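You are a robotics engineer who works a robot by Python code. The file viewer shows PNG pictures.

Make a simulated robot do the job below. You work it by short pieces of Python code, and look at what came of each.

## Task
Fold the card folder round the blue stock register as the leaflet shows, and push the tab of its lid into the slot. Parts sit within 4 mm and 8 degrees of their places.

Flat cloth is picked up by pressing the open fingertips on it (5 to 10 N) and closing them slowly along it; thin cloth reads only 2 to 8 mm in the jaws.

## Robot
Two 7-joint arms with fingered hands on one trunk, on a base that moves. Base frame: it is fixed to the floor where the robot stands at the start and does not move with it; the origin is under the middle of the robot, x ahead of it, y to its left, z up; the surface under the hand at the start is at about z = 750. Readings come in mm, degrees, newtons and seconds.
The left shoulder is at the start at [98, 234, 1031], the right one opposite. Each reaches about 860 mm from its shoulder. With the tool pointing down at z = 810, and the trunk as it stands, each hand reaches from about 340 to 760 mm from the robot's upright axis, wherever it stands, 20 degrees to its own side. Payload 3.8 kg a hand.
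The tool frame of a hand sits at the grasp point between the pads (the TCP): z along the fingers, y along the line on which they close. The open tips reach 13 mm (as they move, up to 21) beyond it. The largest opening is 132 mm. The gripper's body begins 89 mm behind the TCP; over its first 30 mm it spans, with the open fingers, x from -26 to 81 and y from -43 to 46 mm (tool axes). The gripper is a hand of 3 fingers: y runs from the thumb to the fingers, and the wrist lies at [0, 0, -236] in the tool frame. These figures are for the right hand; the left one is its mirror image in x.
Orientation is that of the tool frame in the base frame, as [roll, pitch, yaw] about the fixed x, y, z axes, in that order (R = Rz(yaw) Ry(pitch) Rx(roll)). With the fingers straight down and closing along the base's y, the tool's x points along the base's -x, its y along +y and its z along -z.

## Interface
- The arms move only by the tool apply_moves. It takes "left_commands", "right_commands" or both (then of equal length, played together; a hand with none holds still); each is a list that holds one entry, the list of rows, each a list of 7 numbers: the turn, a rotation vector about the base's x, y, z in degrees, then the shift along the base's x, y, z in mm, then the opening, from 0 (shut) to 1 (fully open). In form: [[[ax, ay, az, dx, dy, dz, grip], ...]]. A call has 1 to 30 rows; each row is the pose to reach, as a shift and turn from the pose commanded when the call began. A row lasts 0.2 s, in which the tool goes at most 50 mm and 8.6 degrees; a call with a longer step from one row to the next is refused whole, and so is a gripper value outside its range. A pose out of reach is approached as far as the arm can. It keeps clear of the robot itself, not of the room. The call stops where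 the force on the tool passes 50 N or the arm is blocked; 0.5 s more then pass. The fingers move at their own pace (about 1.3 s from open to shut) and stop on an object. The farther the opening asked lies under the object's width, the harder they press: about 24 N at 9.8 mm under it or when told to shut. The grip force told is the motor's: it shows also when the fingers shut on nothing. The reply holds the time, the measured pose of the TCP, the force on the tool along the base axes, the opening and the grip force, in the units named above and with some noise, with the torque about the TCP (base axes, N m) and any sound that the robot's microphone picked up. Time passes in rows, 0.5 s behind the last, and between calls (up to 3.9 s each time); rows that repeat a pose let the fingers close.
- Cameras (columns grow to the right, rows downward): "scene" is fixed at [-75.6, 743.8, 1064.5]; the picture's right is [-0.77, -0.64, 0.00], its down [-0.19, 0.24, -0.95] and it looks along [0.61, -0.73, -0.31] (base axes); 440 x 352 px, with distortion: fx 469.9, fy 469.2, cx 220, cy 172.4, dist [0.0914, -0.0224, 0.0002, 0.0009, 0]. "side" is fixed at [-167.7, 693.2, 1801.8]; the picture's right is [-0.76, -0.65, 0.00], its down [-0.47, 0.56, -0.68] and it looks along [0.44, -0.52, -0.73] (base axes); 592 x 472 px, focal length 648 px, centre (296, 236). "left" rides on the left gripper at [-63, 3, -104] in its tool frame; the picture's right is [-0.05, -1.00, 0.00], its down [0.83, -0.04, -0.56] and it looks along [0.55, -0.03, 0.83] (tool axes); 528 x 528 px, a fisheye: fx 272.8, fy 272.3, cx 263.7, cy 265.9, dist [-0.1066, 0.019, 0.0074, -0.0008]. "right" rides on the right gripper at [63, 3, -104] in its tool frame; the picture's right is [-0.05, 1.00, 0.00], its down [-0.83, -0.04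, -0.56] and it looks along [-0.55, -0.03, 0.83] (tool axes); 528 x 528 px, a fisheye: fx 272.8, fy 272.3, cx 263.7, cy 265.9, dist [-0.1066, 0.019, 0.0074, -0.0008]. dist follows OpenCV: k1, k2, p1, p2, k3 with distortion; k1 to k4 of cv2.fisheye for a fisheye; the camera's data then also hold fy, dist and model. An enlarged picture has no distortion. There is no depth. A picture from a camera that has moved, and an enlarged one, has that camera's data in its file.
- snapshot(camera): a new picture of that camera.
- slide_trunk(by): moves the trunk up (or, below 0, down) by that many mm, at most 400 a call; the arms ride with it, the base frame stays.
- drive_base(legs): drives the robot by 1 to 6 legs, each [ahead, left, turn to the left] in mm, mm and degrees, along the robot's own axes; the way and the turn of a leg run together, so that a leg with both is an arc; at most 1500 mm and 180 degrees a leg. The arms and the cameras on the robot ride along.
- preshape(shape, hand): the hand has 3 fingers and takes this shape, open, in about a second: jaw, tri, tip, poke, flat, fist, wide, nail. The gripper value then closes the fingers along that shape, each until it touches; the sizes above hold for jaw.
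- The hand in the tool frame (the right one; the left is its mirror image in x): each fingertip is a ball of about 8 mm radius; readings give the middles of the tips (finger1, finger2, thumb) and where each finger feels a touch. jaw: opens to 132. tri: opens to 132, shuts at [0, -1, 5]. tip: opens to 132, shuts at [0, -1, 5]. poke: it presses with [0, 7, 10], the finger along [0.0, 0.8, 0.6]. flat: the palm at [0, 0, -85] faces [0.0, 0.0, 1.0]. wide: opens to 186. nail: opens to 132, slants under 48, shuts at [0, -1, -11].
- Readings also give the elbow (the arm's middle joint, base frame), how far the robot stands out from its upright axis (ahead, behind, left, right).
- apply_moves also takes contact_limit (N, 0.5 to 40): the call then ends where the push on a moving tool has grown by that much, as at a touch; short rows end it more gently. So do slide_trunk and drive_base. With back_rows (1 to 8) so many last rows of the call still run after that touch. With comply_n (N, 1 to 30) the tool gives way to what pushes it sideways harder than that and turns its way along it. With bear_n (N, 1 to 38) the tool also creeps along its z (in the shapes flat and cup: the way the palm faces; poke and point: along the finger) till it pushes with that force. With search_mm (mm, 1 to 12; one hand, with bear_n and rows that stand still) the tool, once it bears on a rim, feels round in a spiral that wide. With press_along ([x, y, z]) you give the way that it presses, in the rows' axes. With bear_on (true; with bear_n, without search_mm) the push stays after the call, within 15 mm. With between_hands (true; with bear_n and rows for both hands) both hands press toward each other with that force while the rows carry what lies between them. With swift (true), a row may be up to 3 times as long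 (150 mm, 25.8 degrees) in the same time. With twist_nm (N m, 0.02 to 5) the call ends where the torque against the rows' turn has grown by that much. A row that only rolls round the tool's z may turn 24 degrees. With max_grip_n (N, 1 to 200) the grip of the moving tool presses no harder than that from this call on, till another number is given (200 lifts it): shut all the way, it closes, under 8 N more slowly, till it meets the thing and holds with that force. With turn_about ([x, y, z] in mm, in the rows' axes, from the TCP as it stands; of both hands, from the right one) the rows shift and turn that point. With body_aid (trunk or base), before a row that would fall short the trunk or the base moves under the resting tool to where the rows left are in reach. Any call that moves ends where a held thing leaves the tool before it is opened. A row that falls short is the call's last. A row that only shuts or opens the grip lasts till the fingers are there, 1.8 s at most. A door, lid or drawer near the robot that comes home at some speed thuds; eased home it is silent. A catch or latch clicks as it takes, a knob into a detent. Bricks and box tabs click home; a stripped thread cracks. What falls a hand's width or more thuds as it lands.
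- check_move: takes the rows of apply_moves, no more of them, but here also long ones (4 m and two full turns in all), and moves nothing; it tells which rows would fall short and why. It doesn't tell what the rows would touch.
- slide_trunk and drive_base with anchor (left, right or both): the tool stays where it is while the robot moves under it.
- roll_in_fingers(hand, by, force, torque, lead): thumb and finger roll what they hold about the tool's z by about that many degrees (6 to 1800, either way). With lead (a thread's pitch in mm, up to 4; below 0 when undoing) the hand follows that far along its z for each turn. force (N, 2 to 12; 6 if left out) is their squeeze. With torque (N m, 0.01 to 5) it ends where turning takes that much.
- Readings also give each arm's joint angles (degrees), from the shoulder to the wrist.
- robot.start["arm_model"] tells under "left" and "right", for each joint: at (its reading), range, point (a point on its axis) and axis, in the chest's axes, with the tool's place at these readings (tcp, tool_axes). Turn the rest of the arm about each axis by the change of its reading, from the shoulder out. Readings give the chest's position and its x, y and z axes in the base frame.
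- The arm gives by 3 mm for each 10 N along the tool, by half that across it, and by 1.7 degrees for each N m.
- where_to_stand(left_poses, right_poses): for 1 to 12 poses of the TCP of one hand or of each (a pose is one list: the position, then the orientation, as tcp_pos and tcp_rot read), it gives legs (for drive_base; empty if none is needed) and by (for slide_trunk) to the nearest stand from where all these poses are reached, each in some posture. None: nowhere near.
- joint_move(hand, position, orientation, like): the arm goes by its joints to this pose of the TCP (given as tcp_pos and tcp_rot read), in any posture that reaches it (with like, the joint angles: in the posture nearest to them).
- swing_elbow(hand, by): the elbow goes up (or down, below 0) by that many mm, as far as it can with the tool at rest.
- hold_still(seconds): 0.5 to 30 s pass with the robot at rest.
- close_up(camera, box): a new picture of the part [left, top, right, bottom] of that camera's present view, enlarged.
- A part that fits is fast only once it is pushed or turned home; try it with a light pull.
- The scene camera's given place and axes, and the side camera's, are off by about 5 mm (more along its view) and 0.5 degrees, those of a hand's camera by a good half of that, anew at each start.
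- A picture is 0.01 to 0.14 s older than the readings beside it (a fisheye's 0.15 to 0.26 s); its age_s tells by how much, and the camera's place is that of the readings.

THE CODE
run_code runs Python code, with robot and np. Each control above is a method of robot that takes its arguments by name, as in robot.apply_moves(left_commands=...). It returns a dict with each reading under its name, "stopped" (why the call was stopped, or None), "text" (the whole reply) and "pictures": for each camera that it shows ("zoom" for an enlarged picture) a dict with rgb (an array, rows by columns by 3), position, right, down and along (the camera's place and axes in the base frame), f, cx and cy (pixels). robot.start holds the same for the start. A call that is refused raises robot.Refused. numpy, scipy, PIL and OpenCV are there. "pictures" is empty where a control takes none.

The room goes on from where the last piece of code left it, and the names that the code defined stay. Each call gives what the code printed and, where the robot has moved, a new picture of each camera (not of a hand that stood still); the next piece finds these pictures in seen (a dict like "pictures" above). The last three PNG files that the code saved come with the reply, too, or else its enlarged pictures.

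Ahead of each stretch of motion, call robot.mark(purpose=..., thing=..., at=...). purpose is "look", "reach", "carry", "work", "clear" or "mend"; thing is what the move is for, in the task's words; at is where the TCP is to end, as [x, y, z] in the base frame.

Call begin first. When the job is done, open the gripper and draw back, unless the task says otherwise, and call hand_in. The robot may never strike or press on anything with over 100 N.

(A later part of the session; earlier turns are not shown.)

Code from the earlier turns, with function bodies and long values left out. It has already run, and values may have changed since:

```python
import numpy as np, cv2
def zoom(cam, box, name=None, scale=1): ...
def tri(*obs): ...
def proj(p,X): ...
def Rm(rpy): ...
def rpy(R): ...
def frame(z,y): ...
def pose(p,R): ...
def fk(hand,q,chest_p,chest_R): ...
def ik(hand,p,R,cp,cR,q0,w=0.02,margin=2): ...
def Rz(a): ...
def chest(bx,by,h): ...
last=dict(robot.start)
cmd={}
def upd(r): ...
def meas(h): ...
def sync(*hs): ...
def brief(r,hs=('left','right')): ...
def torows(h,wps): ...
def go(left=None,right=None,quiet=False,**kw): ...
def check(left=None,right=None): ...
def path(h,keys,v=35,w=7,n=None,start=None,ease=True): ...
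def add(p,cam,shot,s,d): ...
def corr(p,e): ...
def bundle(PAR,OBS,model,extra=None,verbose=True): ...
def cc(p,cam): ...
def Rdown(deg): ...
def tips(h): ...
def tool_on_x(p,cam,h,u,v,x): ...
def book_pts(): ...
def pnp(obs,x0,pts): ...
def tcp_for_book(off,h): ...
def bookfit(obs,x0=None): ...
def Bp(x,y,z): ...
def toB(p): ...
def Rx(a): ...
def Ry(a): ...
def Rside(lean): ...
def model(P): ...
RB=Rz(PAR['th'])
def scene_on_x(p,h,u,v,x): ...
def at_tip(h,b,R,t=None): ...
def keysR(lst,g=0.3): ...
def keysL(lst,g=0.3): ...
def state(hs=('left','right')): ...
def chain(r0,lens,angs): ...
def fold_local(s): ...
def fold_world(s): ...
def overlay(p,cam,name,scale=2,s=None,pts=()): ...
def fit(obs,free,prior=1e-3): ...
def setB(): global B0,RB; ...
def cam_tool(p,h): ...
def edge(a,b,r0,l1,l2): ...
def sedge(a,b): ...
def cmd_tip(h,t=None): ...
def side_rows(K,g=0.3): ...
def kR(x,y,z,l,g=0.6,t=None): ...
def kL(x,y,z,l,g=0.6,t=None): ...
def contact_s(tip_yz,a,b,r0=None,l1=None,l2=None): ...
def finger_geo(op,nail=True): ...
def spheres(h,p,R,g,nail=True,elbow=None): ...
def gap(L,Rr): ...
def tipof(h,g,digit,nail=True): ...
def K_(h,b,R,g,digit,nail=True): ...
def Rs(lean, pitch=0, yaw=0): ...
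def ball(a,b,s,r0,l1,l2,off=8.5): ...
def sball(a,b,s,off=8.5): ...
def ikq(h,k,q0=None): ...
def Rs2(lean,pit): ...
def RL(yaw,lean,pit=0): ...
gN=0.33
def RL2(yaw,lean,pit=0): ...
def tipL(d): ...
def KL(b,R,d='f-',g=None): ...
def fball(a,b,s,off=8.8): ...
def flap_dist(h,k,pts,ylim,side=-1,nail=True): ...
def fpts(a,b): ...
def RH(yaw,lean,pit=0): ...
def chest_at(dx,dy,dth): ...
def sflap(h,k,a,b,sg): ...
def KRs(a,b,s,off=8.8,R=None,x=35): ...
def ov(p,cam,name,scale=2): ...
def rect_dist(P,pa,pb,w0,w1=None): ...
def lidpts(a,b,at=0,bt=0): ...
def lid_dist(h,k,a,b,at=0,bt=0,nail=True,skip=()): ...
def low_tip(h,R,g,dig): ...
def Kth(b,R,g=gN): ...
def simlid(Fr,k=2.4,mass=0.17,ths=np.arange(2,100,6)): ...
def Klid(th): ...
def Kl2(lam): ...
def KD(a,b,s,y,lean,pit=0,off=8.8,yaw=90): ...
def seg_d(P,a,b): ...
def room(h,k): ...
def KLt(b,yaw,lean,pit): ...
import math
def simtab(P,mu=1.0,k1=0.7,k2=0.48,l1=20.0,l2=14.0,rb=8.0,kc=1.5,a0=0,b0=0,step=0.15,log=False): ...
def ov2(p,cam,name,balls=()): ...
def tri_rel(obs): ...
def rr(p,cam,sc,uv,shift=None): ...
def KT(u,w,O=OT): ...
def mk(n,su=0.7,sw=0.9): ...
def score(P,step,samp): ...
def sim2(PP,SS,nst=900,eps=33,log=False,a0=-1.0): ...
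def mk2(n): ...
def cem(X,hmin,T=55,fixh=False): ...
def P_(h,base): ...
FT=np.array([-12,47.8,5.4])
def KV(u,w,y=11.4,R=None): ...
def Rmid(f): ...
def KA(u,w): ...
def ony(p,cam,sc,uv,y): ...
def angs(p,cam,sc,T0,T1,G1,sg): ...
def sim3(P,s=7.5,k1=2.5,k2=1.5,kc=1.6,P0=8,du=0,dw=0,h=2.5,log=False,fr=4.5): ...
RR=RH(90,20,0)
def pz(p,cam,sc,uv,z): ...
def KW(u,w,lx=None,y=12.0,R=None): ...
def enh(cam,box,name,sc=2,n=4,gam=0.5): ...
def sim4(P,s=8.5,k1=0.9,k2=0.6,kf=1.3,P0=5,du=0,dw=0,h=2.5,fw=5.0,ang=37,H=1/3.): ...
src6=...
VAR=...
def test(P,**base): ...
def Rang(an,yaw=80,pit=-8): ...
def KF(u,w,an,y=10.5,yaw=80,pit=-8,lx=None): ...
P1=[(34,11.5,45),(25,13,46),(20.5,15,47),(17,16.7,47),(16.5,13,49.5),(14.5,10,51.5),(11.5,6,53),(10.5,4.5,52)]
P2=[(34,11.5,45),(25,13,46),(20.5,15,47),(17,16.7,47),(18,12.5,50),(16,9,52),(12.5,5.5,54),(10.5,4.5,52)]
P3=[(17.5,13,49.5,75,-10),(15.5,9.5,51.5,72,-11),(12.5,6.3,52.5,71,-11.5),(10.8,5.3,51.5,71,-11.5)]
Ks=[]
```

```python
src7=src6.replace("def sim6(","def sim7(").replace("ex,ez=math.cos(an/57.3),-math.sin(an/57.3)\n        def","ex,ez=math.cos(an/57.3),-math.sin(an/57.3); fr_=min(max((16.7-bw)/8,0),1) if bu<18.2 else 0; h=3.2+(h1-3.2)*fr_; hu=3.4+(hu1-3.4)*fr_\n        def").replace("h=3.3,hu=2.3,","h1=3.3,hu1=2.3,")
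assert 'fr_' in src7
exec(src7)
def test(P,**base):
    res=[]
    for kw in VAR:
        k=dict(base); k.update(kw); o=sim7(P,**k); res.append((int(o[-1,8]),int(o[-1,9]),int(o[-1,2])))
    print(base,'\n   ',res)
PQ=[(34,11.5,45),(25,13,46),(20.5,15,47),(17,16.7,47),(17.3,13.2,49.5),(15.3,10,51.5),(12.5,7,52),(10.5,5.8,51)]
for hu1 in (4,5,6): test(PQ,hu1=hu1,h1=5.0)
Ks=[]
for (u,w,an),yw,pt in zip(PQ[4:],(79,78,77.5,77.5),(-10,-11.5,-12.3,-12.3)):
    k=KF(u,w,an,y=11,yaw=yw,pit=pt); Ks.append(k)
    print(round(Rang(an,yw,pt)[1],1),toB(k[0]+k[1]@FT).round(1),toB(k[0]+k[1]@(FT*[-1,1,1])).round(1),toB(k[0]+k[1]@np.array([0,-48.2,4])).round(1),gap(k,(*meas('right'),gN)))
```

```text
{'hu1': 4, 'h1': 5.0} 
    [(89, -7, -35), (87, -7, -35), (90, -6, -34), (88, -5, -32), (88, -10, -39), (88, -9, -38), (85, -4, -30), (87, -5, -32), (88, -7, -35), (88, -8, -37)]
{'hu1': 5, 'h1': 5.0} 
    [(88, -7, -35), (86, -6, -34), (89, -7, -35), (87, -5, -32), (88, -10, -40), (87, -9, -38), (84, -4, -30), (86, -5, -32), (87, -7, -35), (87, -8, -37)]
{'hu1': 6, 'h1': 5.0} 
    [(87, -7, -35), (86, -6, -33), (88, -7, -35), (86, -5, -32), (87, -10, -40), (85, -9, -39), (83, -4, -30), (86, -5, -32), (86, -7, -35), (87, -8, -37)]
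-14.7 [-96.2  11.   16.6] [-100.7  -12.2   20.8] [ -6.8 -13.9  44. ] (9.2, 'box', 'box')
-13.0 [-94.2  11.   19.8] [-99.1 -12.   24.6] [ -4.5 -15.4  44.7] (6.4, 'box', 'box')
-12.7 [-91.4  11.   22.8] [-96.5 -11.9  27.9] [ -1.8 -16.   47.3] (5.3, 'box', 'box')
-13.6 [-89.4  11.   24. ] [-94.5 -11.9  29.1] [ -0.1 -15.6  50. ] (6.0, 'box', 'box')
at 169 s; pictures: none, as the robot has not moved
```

```python
L=path('left',Ks,v=2.5,w=3,n=7)
Rr=path('right',[Kth((-54.5,-75,36.8),RR)],n=2)
robot.mark(purpose='work',thing="tongue of the lid's tab: crease it further so it keeps a right angle",at=L[-1][0].round(0).tolist())
r=go(left=L,right=Rr); state()
pe=enh('scene',[318,141,348,165],'c.png'); p1t=zoom('right',[240,270,370,400],'b.png',1.5); p1l=zoom('left',[100,170,240,310],'a.png',1.5)
print(np.array(last['left_contact_force'])@RB,np.array(last['right_contact_force'])@RB,last['left_elbow'])
```

```text
t 171.0 stopped: None
  left [420.4, -291.9, 793.0] [-166.7, -12.5, -132.8] F [-4.0, 0.6, -2.3] open 80.2 gf 0.1 tips [[-12.1, 49.0, 4.4], [12.2, 48.9, 5.1], [-0.2, -48.2, 4.0]] q [112.3, 35.2, -71.5, 103.2, -92.1, 74.4, 38.0]
  right [354.4, -331.6, 792.0] [161.4, 0.2, -120.6] F [1.5, -1.7, 13.8] open 42.3 gf 0.1 tips [[12.1, 30.0, -10.7], [-12.2, 30.1, -11.3], [-0.7, -31.6, -11.3]] q [97.7, 73.8, -63.8, 129.7, 104.4, -78.9, -59.7]
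  | left_touch: [[-11.8, 46.7, -4.4], [10.7, 43.6, -2.4], -]
  | right_touch: [-, -, [0.4, -53.6, -7.9]]
  | left joints allow a turn about the tool's z of: [210.0, -130.0]
  | right joints allow a turn about the tool's z of: [240.0, -110.0]
left tips(B) [array([-90.7,  11.5,  24.2]), array([-95.6, -11.9,  28.8]), array([  0.2, -15.3,  49. ])] F [-4.0, 0.6, -2.3] T [-0.05, -0.05, 0.08]
right tips(B) [array([-108.8,  -86.5,   60.7]), array([-108.6,  -62.2,   61.4]), array([-50.2, -73.8,  41.6])] F [1.5, -1.7, 13.8] T [-0.36, -0.66, -0.04]
[-3.8 -1.5 -2.3] [ 2.2 -0.7 13.8] [331.0, 66.0, 1006.3]
at 171 s; pictures: scene, left, side, c.png, b.png, a.png
```

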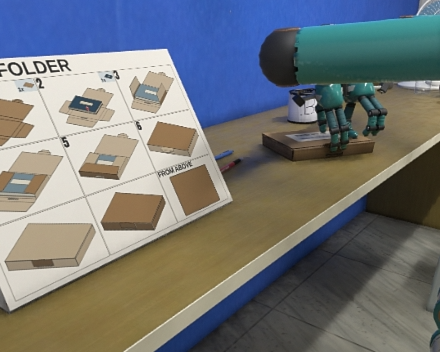

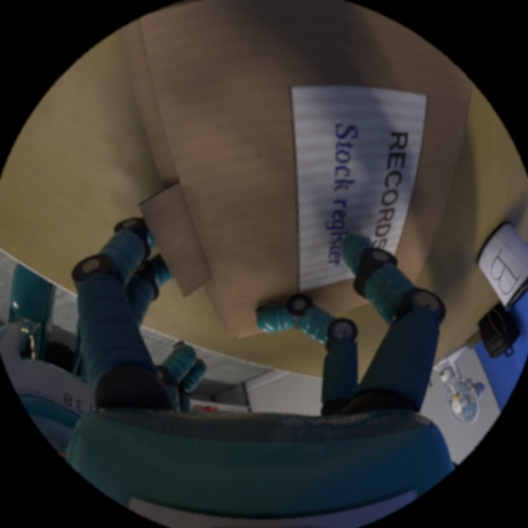

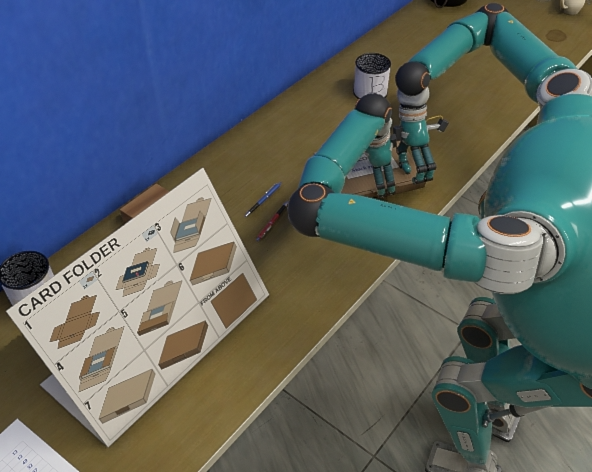

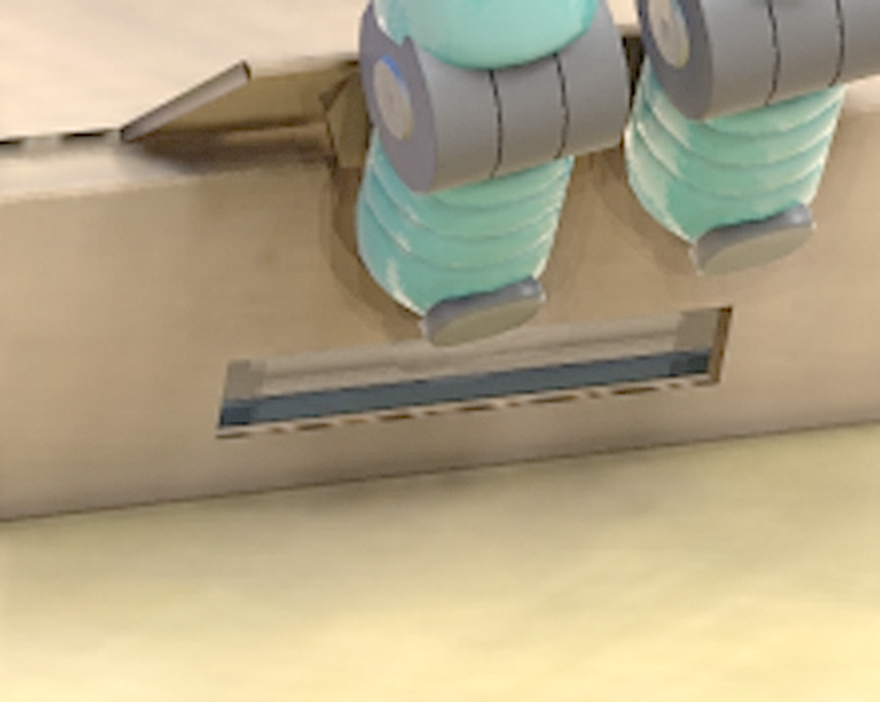

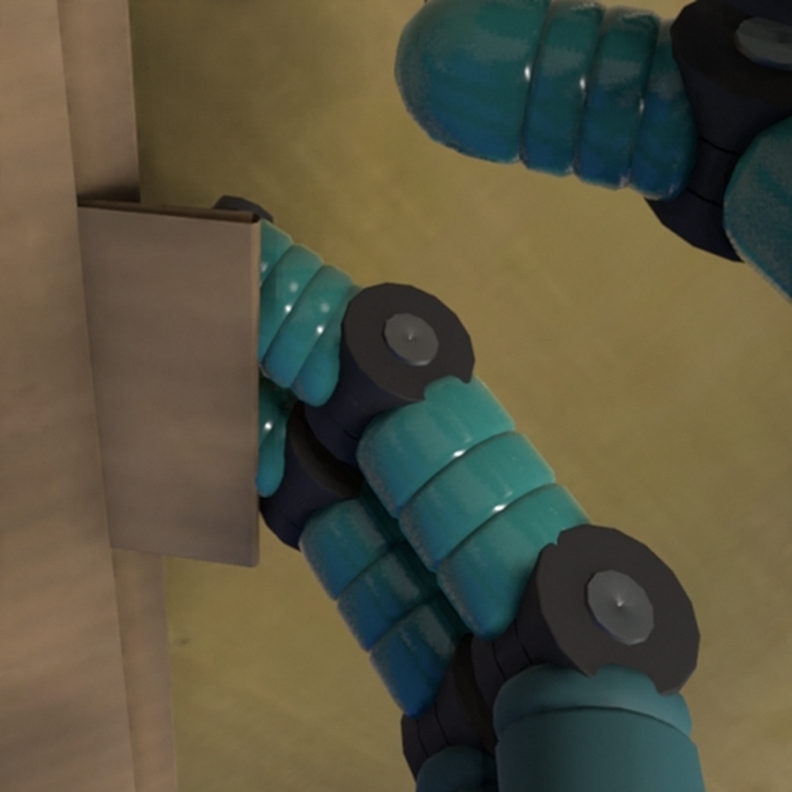

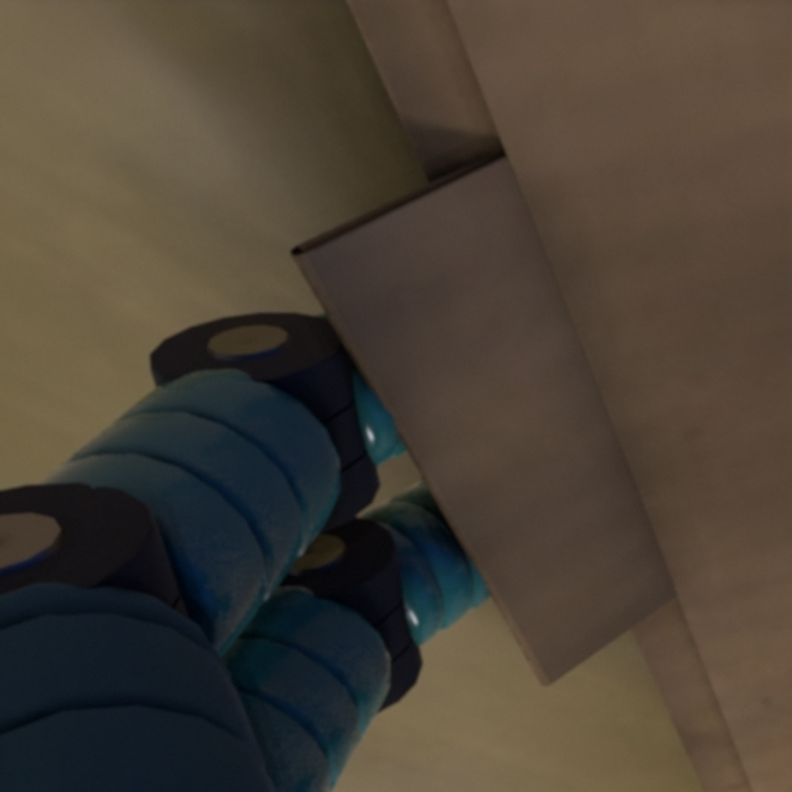

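```python
angs(pe,'scene',2,(122,134),(246,70),(339,164),1)
a=ony(p1t,'right',1.5,(77,207),-29.7); b=ony(p1t,'right',1.5,(255,221),-29.7); print(a.round(1),b.round(1),np.degrees(np.arctan2(b[2]-a[2],a[0]-b[0])).round(1))
print(pz(p1t,'right',1.5,(139,200),28.7))
C=cc(pe,'scene')
for al in (-26,-30):
  for be in (150,158,166):
    k=np.array([-77.0-20*np.cos(np.radians(al)),30.4-20*np.sin(np.radians(al))]); e=np.array([-np.cos(np.radians(be+al)),-np.sin(np.radians(be+al))])
    print(al,be,[ (proj(C,Bp(k[0]+e[0]*d,y,k[1]+e[1]*d))*2).round(0) for d,y in ((0,32),(0,22),(6.5,22),(13.6,17))])
```

```text
[-76.2  32.   30.3] [-93.4  32.   39.7] [-84.9  17.   28.5] alpha -28.9 beta 155.9 len 19.6 14.1
[-78.5 -29.7  29.3] [-96.4 -29.7  38.9] 28.1
[-86.1 -27.6  28.7]
-26 150 [array([256.,  82.]), array([364.,  71.]), array([334., 126.]), array([355., 179.])]
-26 158 [array([256.,  82.]), array([364.,  71.]), array([330., 117.]), array([346., 161.])]
-26 166 [array([256.,  82.]), array([364.,  71.]), array([326., 107.]), array([338., 140.])]
-30 150 [array([253.,  65.]), array([360.,  54.]), array([333., 113.]), array([357., 171.])]
-30 158 [array([253.,  65.]), array([360.,  54.]), array([328., 105.]), array([347., 153.])]
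-30 166 [array([253.,  65.]), array([360.,  54.]), array([324.,  95.]), array([338., 134.])]
at 171 s; pictures: none, as the robot has not moved
```

```python
exec(src7.replace("def sim7(","def sim8(").replace("max(11.5-ds(pu+24*ex,pw+24*ez","max(10.3-ds(pu+23*ex,pw+23*ez"))
base=PQ
for ext in ([(8,6,51)],[(8,6.5,51),(5,10,51),(3,12,51)],[(8,8,51),(4,12,51),(1,14,51)]):
    o=sim8(base+ext,hu1=5.1,h1=5.0,s=7.5,fw=5.5); n=sum(max(1,int(math.dist(p[:2],q[:2])/0.8)) for p,q in zip(base[:-1],base[1:]))
    print(o[n-1::2].round(1))
```

```text
[[ 10.5   5.8 -35.8 158.5   0.1   7.5   5.1   2.8  89.   -7.5]
 [  8.8   5.9 -35.4 161.    0.1   7.4   7.1   3.5  90.7  -7.5]]
[[ 10.5   5.8 -35.8 158.5   0.1   7.5   5.1   2.8  89.   -7.5]
 [  8.8   6.3 -34.6 160.8   0.1   7.4   6.9   3.4  90.5  -7.5]
 [  7.4   7.2 -35.6 160.7   0.1   7.3   8.4   3.9  91.   -7.5]
 [  6.2   8.6 -36.1 158.7   0.1   7.1   9.6   4.3  91.   -7.7]
 [  5.   10.  -36.  157.3   0.1   6.8  10.8   4.5  91.   -7.7]
 [  3.7  11.3 -37.5 156.7   0.1   5.7  11.5   4.4  91.   -8.6]]
[[ 10.5   5.8 -35.8 158.5   0.1   7.5   5.1   2.8  89.   -7.5]
 [  9.2   6.9 -33.9 159.4   0.1   7.4   6.2   3.1  89.6  -7.5]
 [  8.    8.  -35.  158.8   0.1   7.4   7.2   3.5  89.6  -7.5]
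 [  6.9   9.1 -35.3 157.6   0.1   7.3   8.2   3.9  89.6  -7.5]
 [  5.7  10.3 -35.  156.2   0.1   7.1   9.7   4.3  89.6  -7.5]
 [  4.6  11.4 -34.8 155.    0.1   6.9  11.1   4.6  89.6  -7.5]
 [  3.2  12.5 -36.8 154.3   0.1   5.9  12.1   4.6  89.6  -8.2]
 [  1.8  13.5 -39.8 155.    0.1   4.   12.6   4.1  89.6 -10.2]]
at 171 s; pictures: none, as the robot has not moved
```

```python
Ks=[KF(9.9,3.9,51,y=11,yaw=77.5,pit=-12.3),KF(8.6,3.2,50.5,y=11,yaw=77.5,pit=-12.3)]
print(gap(Ks[-1],(*meas('right'),gN)))
L=path('left',Ks,n=3)
r=go(left=L); state()
pe=enh('scene',[318,141,348,165],'c.png')
print(np.array(last['left_contact_force'])@RB,np.array(last['right_contact_force'])@RB,last['left_elbow'])
```

```text
(7.0, 'box', 'box')
t 172.1 stopped: None
  left [420.4, -291.8, 795.3] [-166.4, -12.5, -132.8] F [-4.9, 2.9, -2.4] open 81.2 gf 0.0 tips [[-11.6, 48.6, 6.1], [11.4, 47.2, 5.1], [-0.2, -48.2, 4.0]] q [112.3, 35.3, -71.2, 103.2, -92.1, 74.3, 38.0]
  | left_touch: [[-12.1, 45.1, -1.1], [11.0, 43.2, 0.0], -]
  | right_touch: [-, -, [-0.3, -55.2, -9.0]]
  | left joints allow a turn about the tool's z of: [210.0, -130.0]
left tips(B) [array([-90.1,  10.5,  24.8]), array([-93.7, -11.4,  31.1]), array([  0.1, -15.2,  51.5])] F [-4.9, 2.9, -2.4] T [-0.03, -0.01, 0.07]
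right tips(B) [array([-108.5,  -86.4,   60.7]), array([-108.3,  -62.1,   61.4]), array([-50.1, -75. ,  40.5])] F [2.4, -3.2, 13.6] T [-0.39, -0.67, -0.06]
[-5.7  0.  -2.4] [ 3.7 -1.5 13.6] [330.9, 69.6, 1006.2]
at 172 s; pictures: scene, right, side, c.png
```

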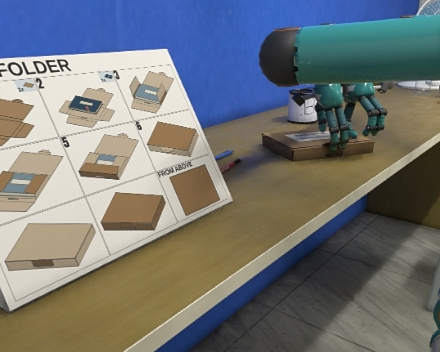

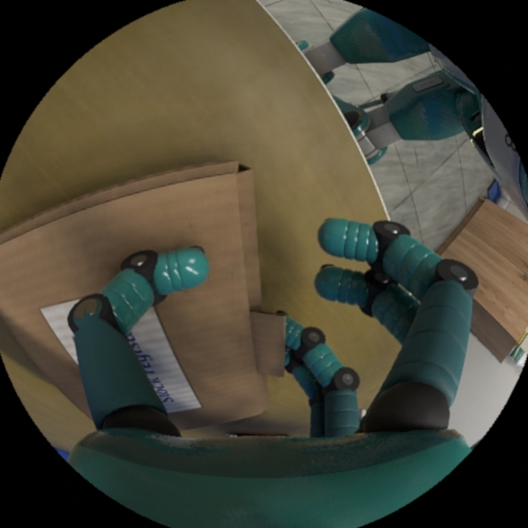

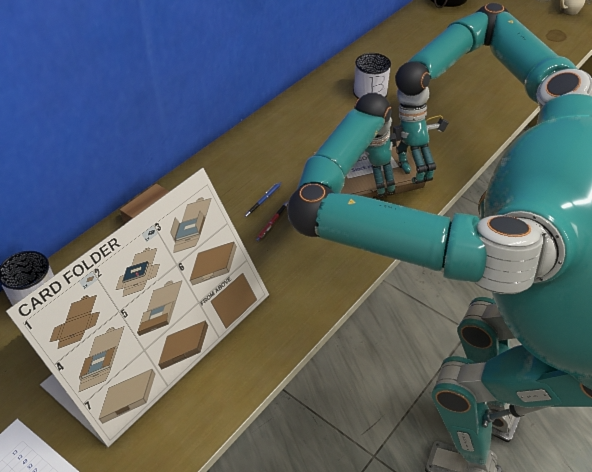

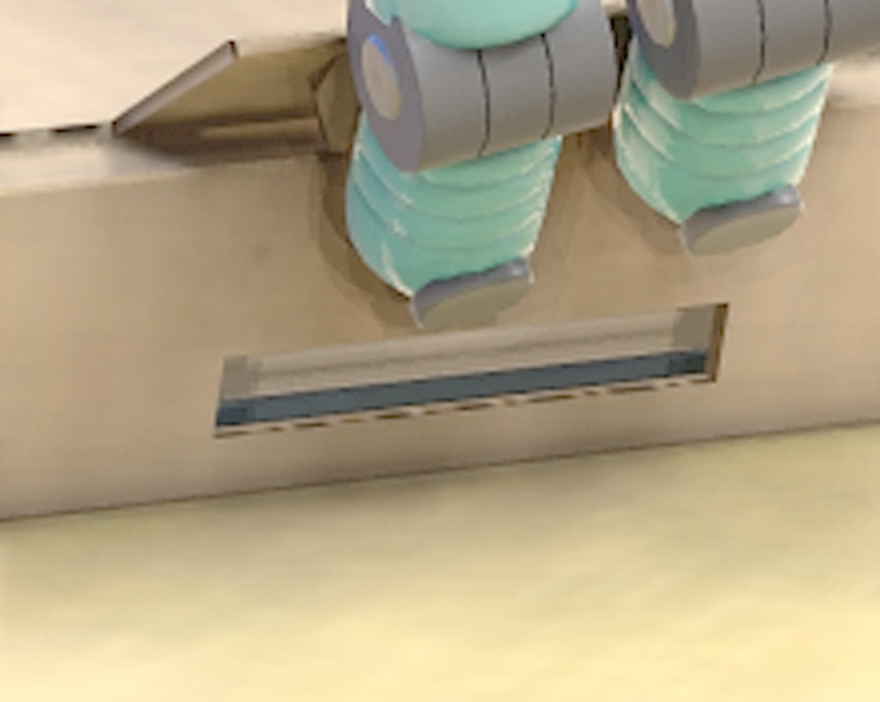

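```python
angs(pe,'scene',2,(114,126),(233,47),(330,150),1)
angs(pe,'scene',2,(116,128),(234,49),(329,148),1)
pf=enh('scene',[320,140,334,151.2],'c.png')
p1c=zoom('right',[215,140,295,220],'a.png',1.5)
```

```text
[-74.9  32.   30.6] [-91.3  32.   41.1] [-83.5  17.   29.3] alpha -32.7 beta 156.2 len 19.5 14.2
[-75.3  32.   30.5] [-91.5  32.   41. ] [-83.3  17.   29.4] alpha -32.8 beta 158.1 len 19.3 14.2
at 172 s; pictures: c.png, a.png
```

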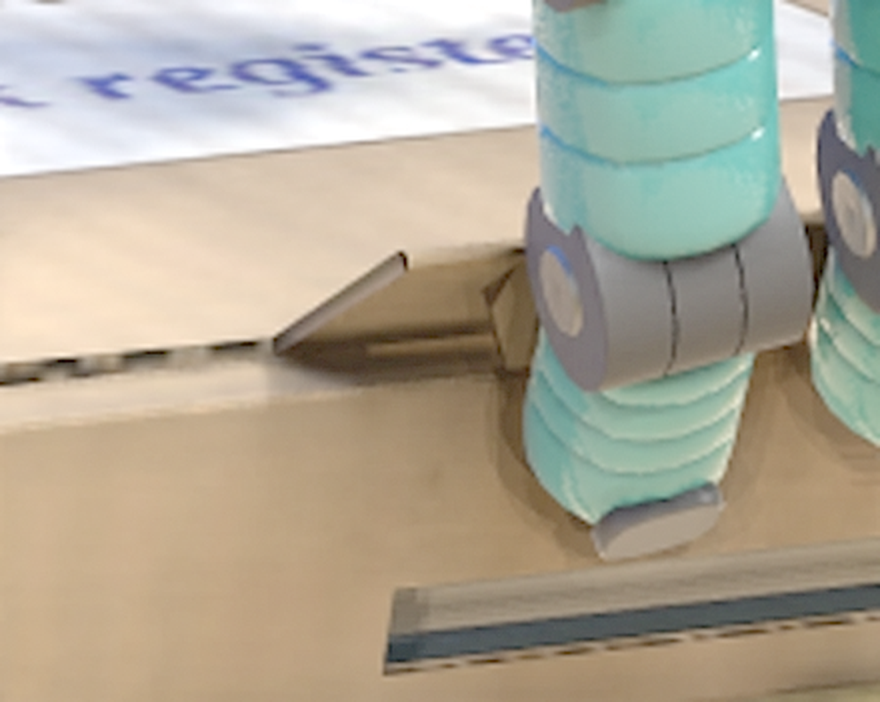

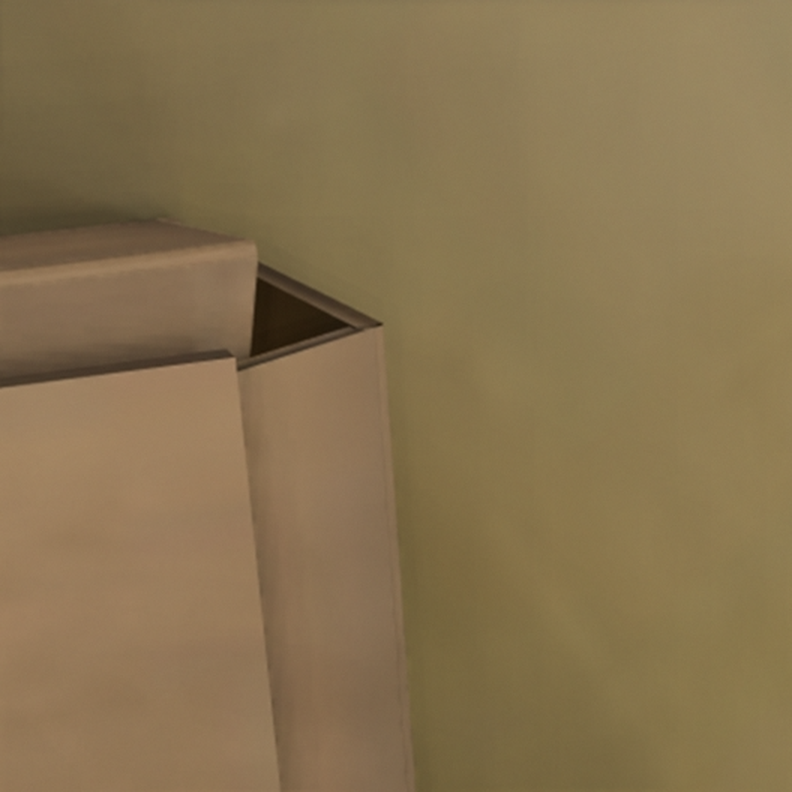

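```python
angs(pf,'scene',2,(276,346),(405,262),(502,369),1)
print(ony(pf,'scene',2,(487,294),22).round(1))
print('lid corner',pz(p1c,'right',1.5,(235,358),30.5),'flap corner',pz(p1c,'right',1.5,(383,325),28.9), 'side top',pz(p1c,'right',1.5,(257,243),27.5),'side bottom',pz(p1c,'right',1.5,(160,220),0))
o,d,_=rr(pf,'scene',2,(400,383)); ob=toB(o); db=d@RB; print('wall top edge',ob+db*(29-ob[2])/db[2])
```

```text
[-74.9  32.   30.4] [-91.5  32.   40.9] [-82.8  17.   29. ] alpha -32.4 beta 158.9 len 19.7 14.7
[-87.6  22.   36.5]
lid corner [ -77.6 -109.    30.5] flap corner [ -85.5 -109.2   28.9] side top [ -79.9 -113.4   27.5] side bottom [ -80.4 -109.8    0. ]
wall top edge [-83.4  26.4  29. ]
at 172 s; pictures: none, as the robot has not moved
```

```python
LX=-77.5
FU=FT*[-1,1,1]
def KU(b,R): return (Bp(*b)-R@FU,R,0.6)
RP=RH(94,-25,-5)
Ks=[KF(15,8.5,50,y=11,yaw=78,pit=-12),KF(25,11.5,47,y=12,yaw=81,pit=-10),KF(33,11,43,y=22,yaw=85,pit=-8),KU((-112,25,22),RH(90,-24,-6)),KU((-107,42,23),RH(93,-25,-5)),KU((-95.5,45,23),RP)]
L=path('left',Ks,v=10,w=4,n=14)
for k in L: print(toB(k[0]+k[1]@FT).round(1),toB(k[0]+k[1]@FU).round(1),toB(k[0]+k[1]@np.array([12,58.5,-14.6])).round(1),toB(k[0]+k[1]@np.array([0,-48.2,4])).round(1),gap(k,(*meas('right'),gN))[0])
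check(left=L)
```

```text
[-88.7  10.9  25. ] [-93.8 -12.   30.1] [-107.9   -5.3   46.5] [  0.5 -15.3  51.9] 7.6
[-92.6  11.   21.5] [-97.5 -12.   26.5] [-111.8   -5.4   42.8] [ -3.4 -14.7  48.7] 9.6
[-100.2   10.9   19. ] [-104.3  -12.3   23.5] [-119.3   -6.6   39.5] [-10.8 -11.7  48.5] 16.4
[-105.2   14.3   18.1] [-108.5   -9.1   22. ] [-124.2   -4.3   37.6] [-16.   -5.   50.1] 22.8
[-109.7   20.    18.7] [-112.1   -3.6   22.2] [-128.5    0.3   37.3] [-20.8   3.9  53.4] 27.8
[-112.9   26.    19. ] [-114.6    2.3   22.2] [-131.5    5.5   37. ] [-24.4  12.4  55.7] 33.1
[-113.7   33.2   19.2] [-114.9    9.5   22.2] [-132.1   12.1   36.7] [-25.6  21.6  57.5] 39.6
[-113.1   41.    19.4] [-113.6   17.2   22.1] [-131.2   19.3   36.3] [-25.4  31.3  59.1] 46.2
[-112.    48.6   19.5] [-112.1   24.7   22. ] [-130.    26.2   35.9] [-24.9  40.8  60.8] 52.5
[-111.8   56.9   20.3] [-111.3   33.    22.6] [-129.3   34.    36.3] [-24.8  50.8  62.2] 58.1
[-110.    64.4   20.9] [-109.    40.5   23.1] [-127.1   40.9   36.7] [-23.2  60.   63.4] 61.7
[-104.4   67.6   20.9] [-103.    43.7   23. ] [-121.2   43.8   36.6] [-17.7  64.4  63.6] 60.2
[-99.2  68.8  20.9] [-97.6  44.9  23. ] [-115.8   44.9   36.6] [-12.4  66.3  63.6] 58.0
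[-97.2  68.9  20.9] [-95.5  45.   23. ] [-113.7   44.9   36.6] [-10.4  66.6  63.6] 56.9
every row is in reach
left fingertips at the last pose, as now bent (base frame): [[415.0, -201.0, 771.0], [405.0, -223.0, 774.0], [490.0, -247.0, 815.0]]
at 172 s; pictures: scene, side
```

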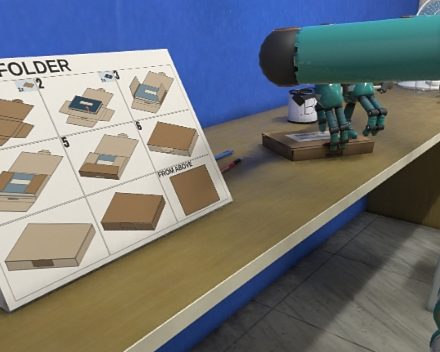

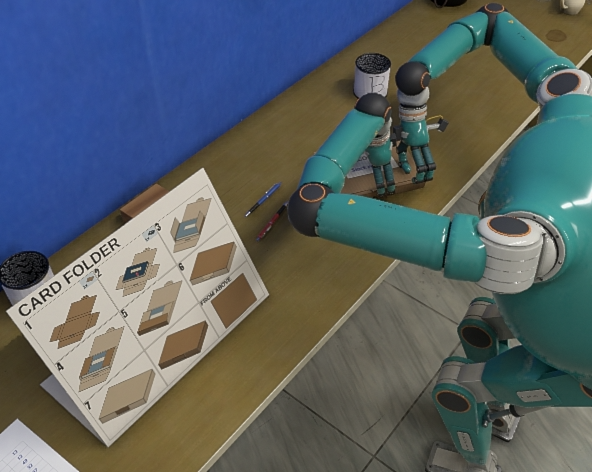

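```python
robot.mark(purpose='mend',thing="card folder's front wall, which leans out: reach it beside the tab",at=L[-1][0].round(0).tolist())
r=go(left=L); state()
pe=enh('scene',[318,141,348,165],'c.png'); p1s=zoom('scene',[255,118,380,178],'b.png',2); p1l=zoom('left',[130,230,270,370],'a.png',1.5)
print(np.array(last['left_contact_force'])@RB,np.array(last['right_contact_force'])@RB,last['left_elbow'])
```

```text
t 175.3 stopped: None
  left [448.7, -228.6, 798.6] [-154.9, -5.0, -116.5] F [0.6, -0.6, 0.7] open 78.3 gf 0.1 tips [[-11.9, 47.6, 4.9], [12.3, 47.4, 5.1], [-0.2, -48.2, 4.0]] q [110.9, 46.2, -73.4, 118.2, -112.1, 72.5, 61.4]
  | right_touch: [-, -, [-0.4, -54.2, -8.3]]
  | left joints allow a turn about the tool's z of: [270.0, -140.0]
left tips(B) [array([-96.1,  69. ,  22. ]), array([-94.2,  45. ,  24. ]), array([-9.4, 66.9, 64.3])] F [0.6, -0.6, 0.7] T [-0.02, -0.01, -0.01]
right tips(B) [array([-109.4,  -86.4,   60.7]), array([-109.3,  -62.2,   61.4]), array([-51.6, -74.8,  41.7])] F [-0.1, -1.7, 13.9] T [-0.39, -0.62, -0.04]
[ 0.8 -0.2  0.7] [ 0.8 -1.5 13.9] [304.6, 125.0, 1016.6]
at 175 s; pictures: scene, right, left, side, c.png, b.png, a.png
```

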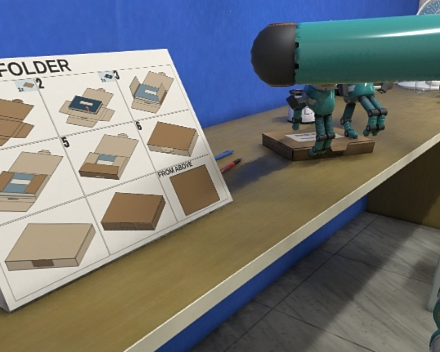

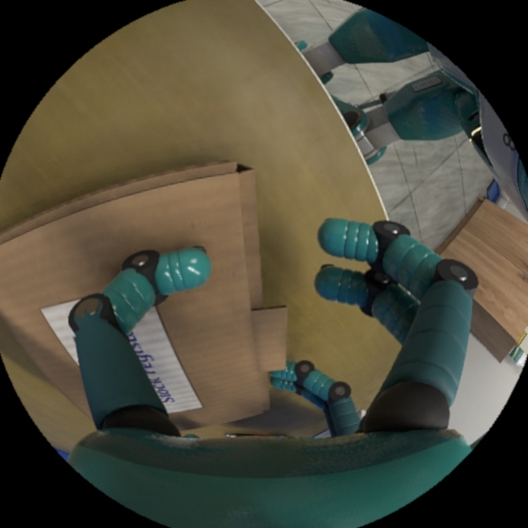

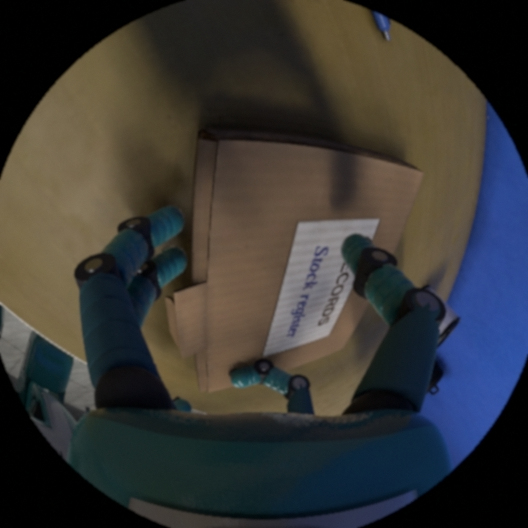

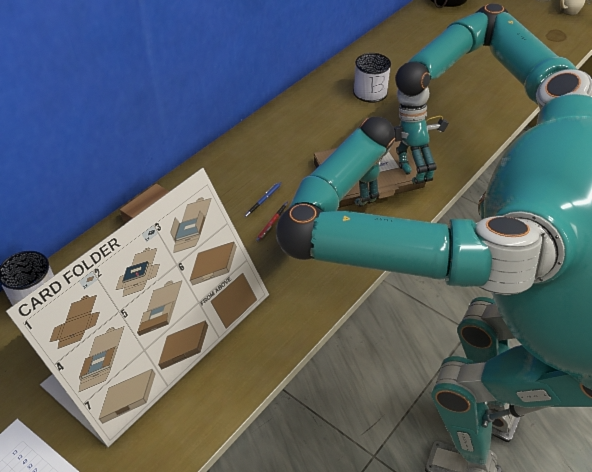

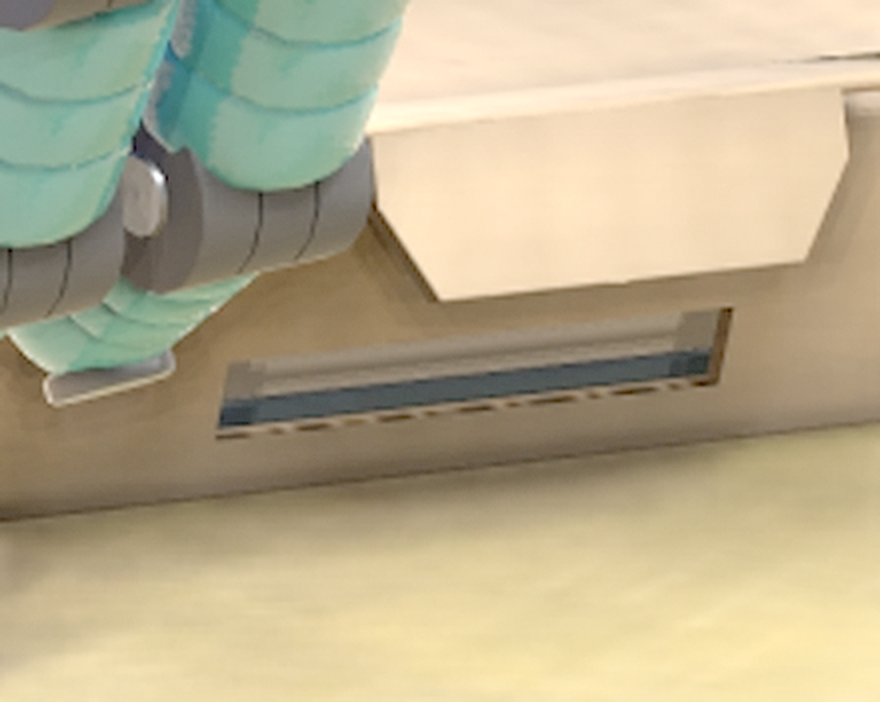

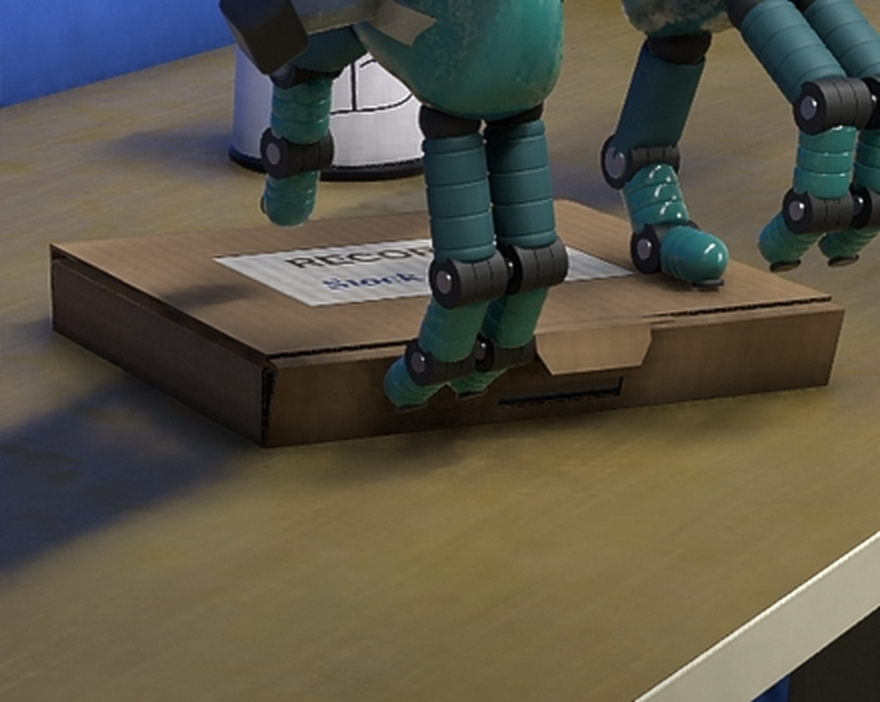

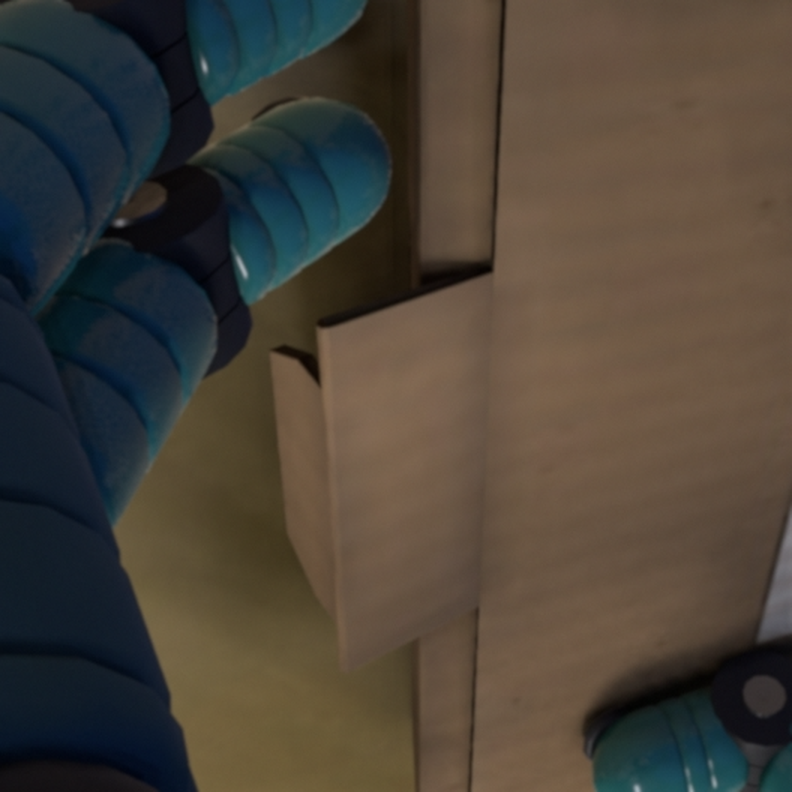

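```python
angs(p1l,'left',1.5,(493,272),(318,328),(271,352),1)
angs(p1l,'left',1.5,(478,606),(343,671),(287,532),-1)
for uv,y in [((443,300),17),((806,260),-17),((849,157),-22),((380,205),22),((372,135),22),((841,90),-22)]: print(uv,ony(pe,'scene',2,uv,y).round(1))
x,res=tri_rel([rr(pe,'scene',2,(443,300)),rr(p1l,'left',1.5,(271,352))]); print(toB(x).round(1),res)
x,res=tri_rel([rr(pe,'scene',2,(806,260)),rr(p1l,'left',1.5,(287,532))]); print(toB(x).round(1),res)
p1t=zoom('right',[240,270,370,400],'b.png',1.5)
```

```text
[-77.1  32.   29.2] [-97.7  32.   33.3] [-101.8   17.    20.1] alpha -11.4 beta 84.4 len 21.0 13.8
[-77.9 -32.   30.2] [-98.  -32.   34.4] [-102.2  -17.    20.5] alpha -11.8 beta 84.9 len 20.4 14.5
(443, 300) [-100.8   17.    21.1]
(806, 260) [-101.1  -17.    21.2]
(849, 157) [-98.8 -22.   28.7]
(380, 205) [-98.5  22.   28.9]
(372, 135) [-96.7  22.   34.2]
(841, 90) [-97.  -22.   33.9]
[-101.9   17.9   21.4] [0.2, 0.2]
[-102.3  -16.    21.5] [0.2, 0.2]
at 175 s; pictures: b.png
```

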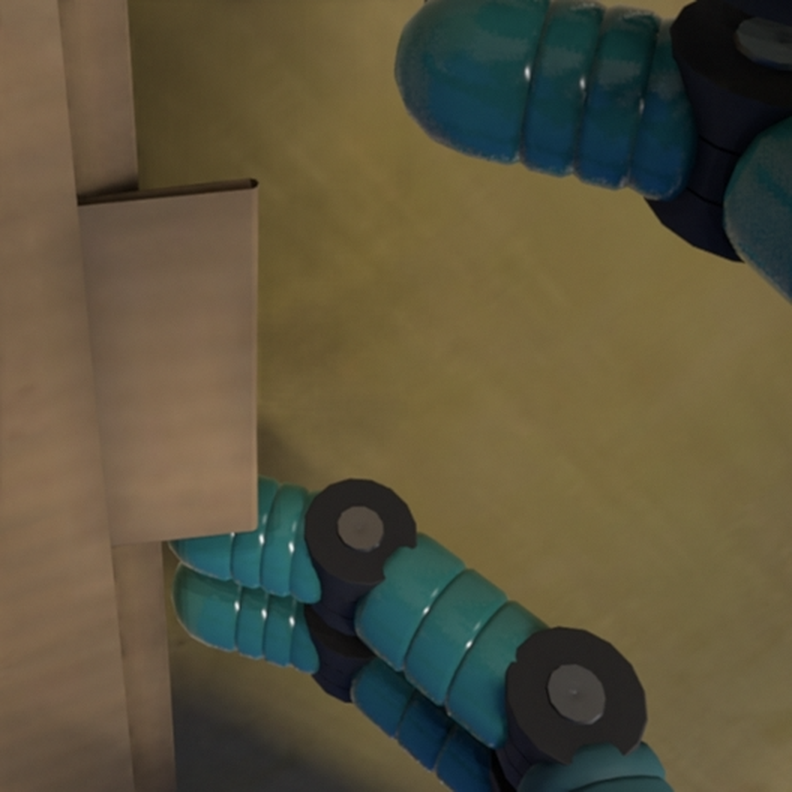

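```python
L=path('left',[KU((-87.3,45,22.3),RP)],n=8)
k0=(cmd['right'][0],cmd['right'][1],gN)
Rr=[k0]*2+path('right',[Kth((-62.5,-75,37.3),RR)],n=8)
robot.mark(purpose='mend',thing="card folder's front wall and lid: wall upright, lid forward over it",at=L[-1][0].round(0).tolist())
r=go(left=L,right=Rr); state()
p1s=zoom('scene',[255,118,380,178],'b.png',2); p1l=zoom('left',[130,230,270,370],'a.png',1.5); p1c=zoom('right',[205,140,285,220],'c.png',1.5)
print(np.array(last['left_contact_force'])@RB,np.array(last['right_contact_force'])@RB,last['left_elbow'])
```

```text
t 177.8 stopped: None
  left [453.8, -230.7, 796.6] [-155.2, -4.9, -116.6] F [-4.0, 2.0, 0.0] open 81.1 gf 0.0 tips [[-12.9, 48.4, 4.8], [11.8, 49.1, 4.7], [-0.2, -48.2, 4.0]] q [111.0, 45.4, -73.5, 116.7, -111.6, 72.4, 60.5]
  right [347.4, -326.6, 793.1] [161.2, 0.2, -120.5] F [4.3, -2.7, 10.1] open 46.2 gf 0.1 tips [[12.1, 30.0, -10.7], [-12.2, 30.1, -11.3], [-0.1, -30.7, -9.4]] q [98.1, 73.1, -63.6, 130.6, 104.3, -78.8, -58.0]
  | left_touch: [[-11.3, 41.4, 7.7], [11.1, 44.5, 6.9], -]
  | right_touch: [-, -, [0.5, -54.5, -8.2]]
  | left joints allow a turn about the tool's z of: [240.0, -140.0]
  | right joints allow a turn about the tool's z of: [230.0, -110.0]
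left tips(B) [array([-91.6,  70.9,  19.9]), array([-90.7,  46.2,  21.8]), array([-3.9, 67.5, 62.1])] F [-4.0, 2.0, 0.0] T [0.04, 0.14, -0.06]
right tips(B) [array([-117.3,  -85.8,   61.9]), array([-117.2,  -61.5,   62.5]), array([-60.2, -73.6,  41.1])] F [4.3, -2.7, 10.1] T [-0.31, -0.51, -0.02]
[-4.5 -0.3  0. ] [ 5.1 -0.2 10.1] [306.1, 122.6, 1015.3]
at 178 s; pictures: scene, right, left, side, b.png, a.png, c.png
```

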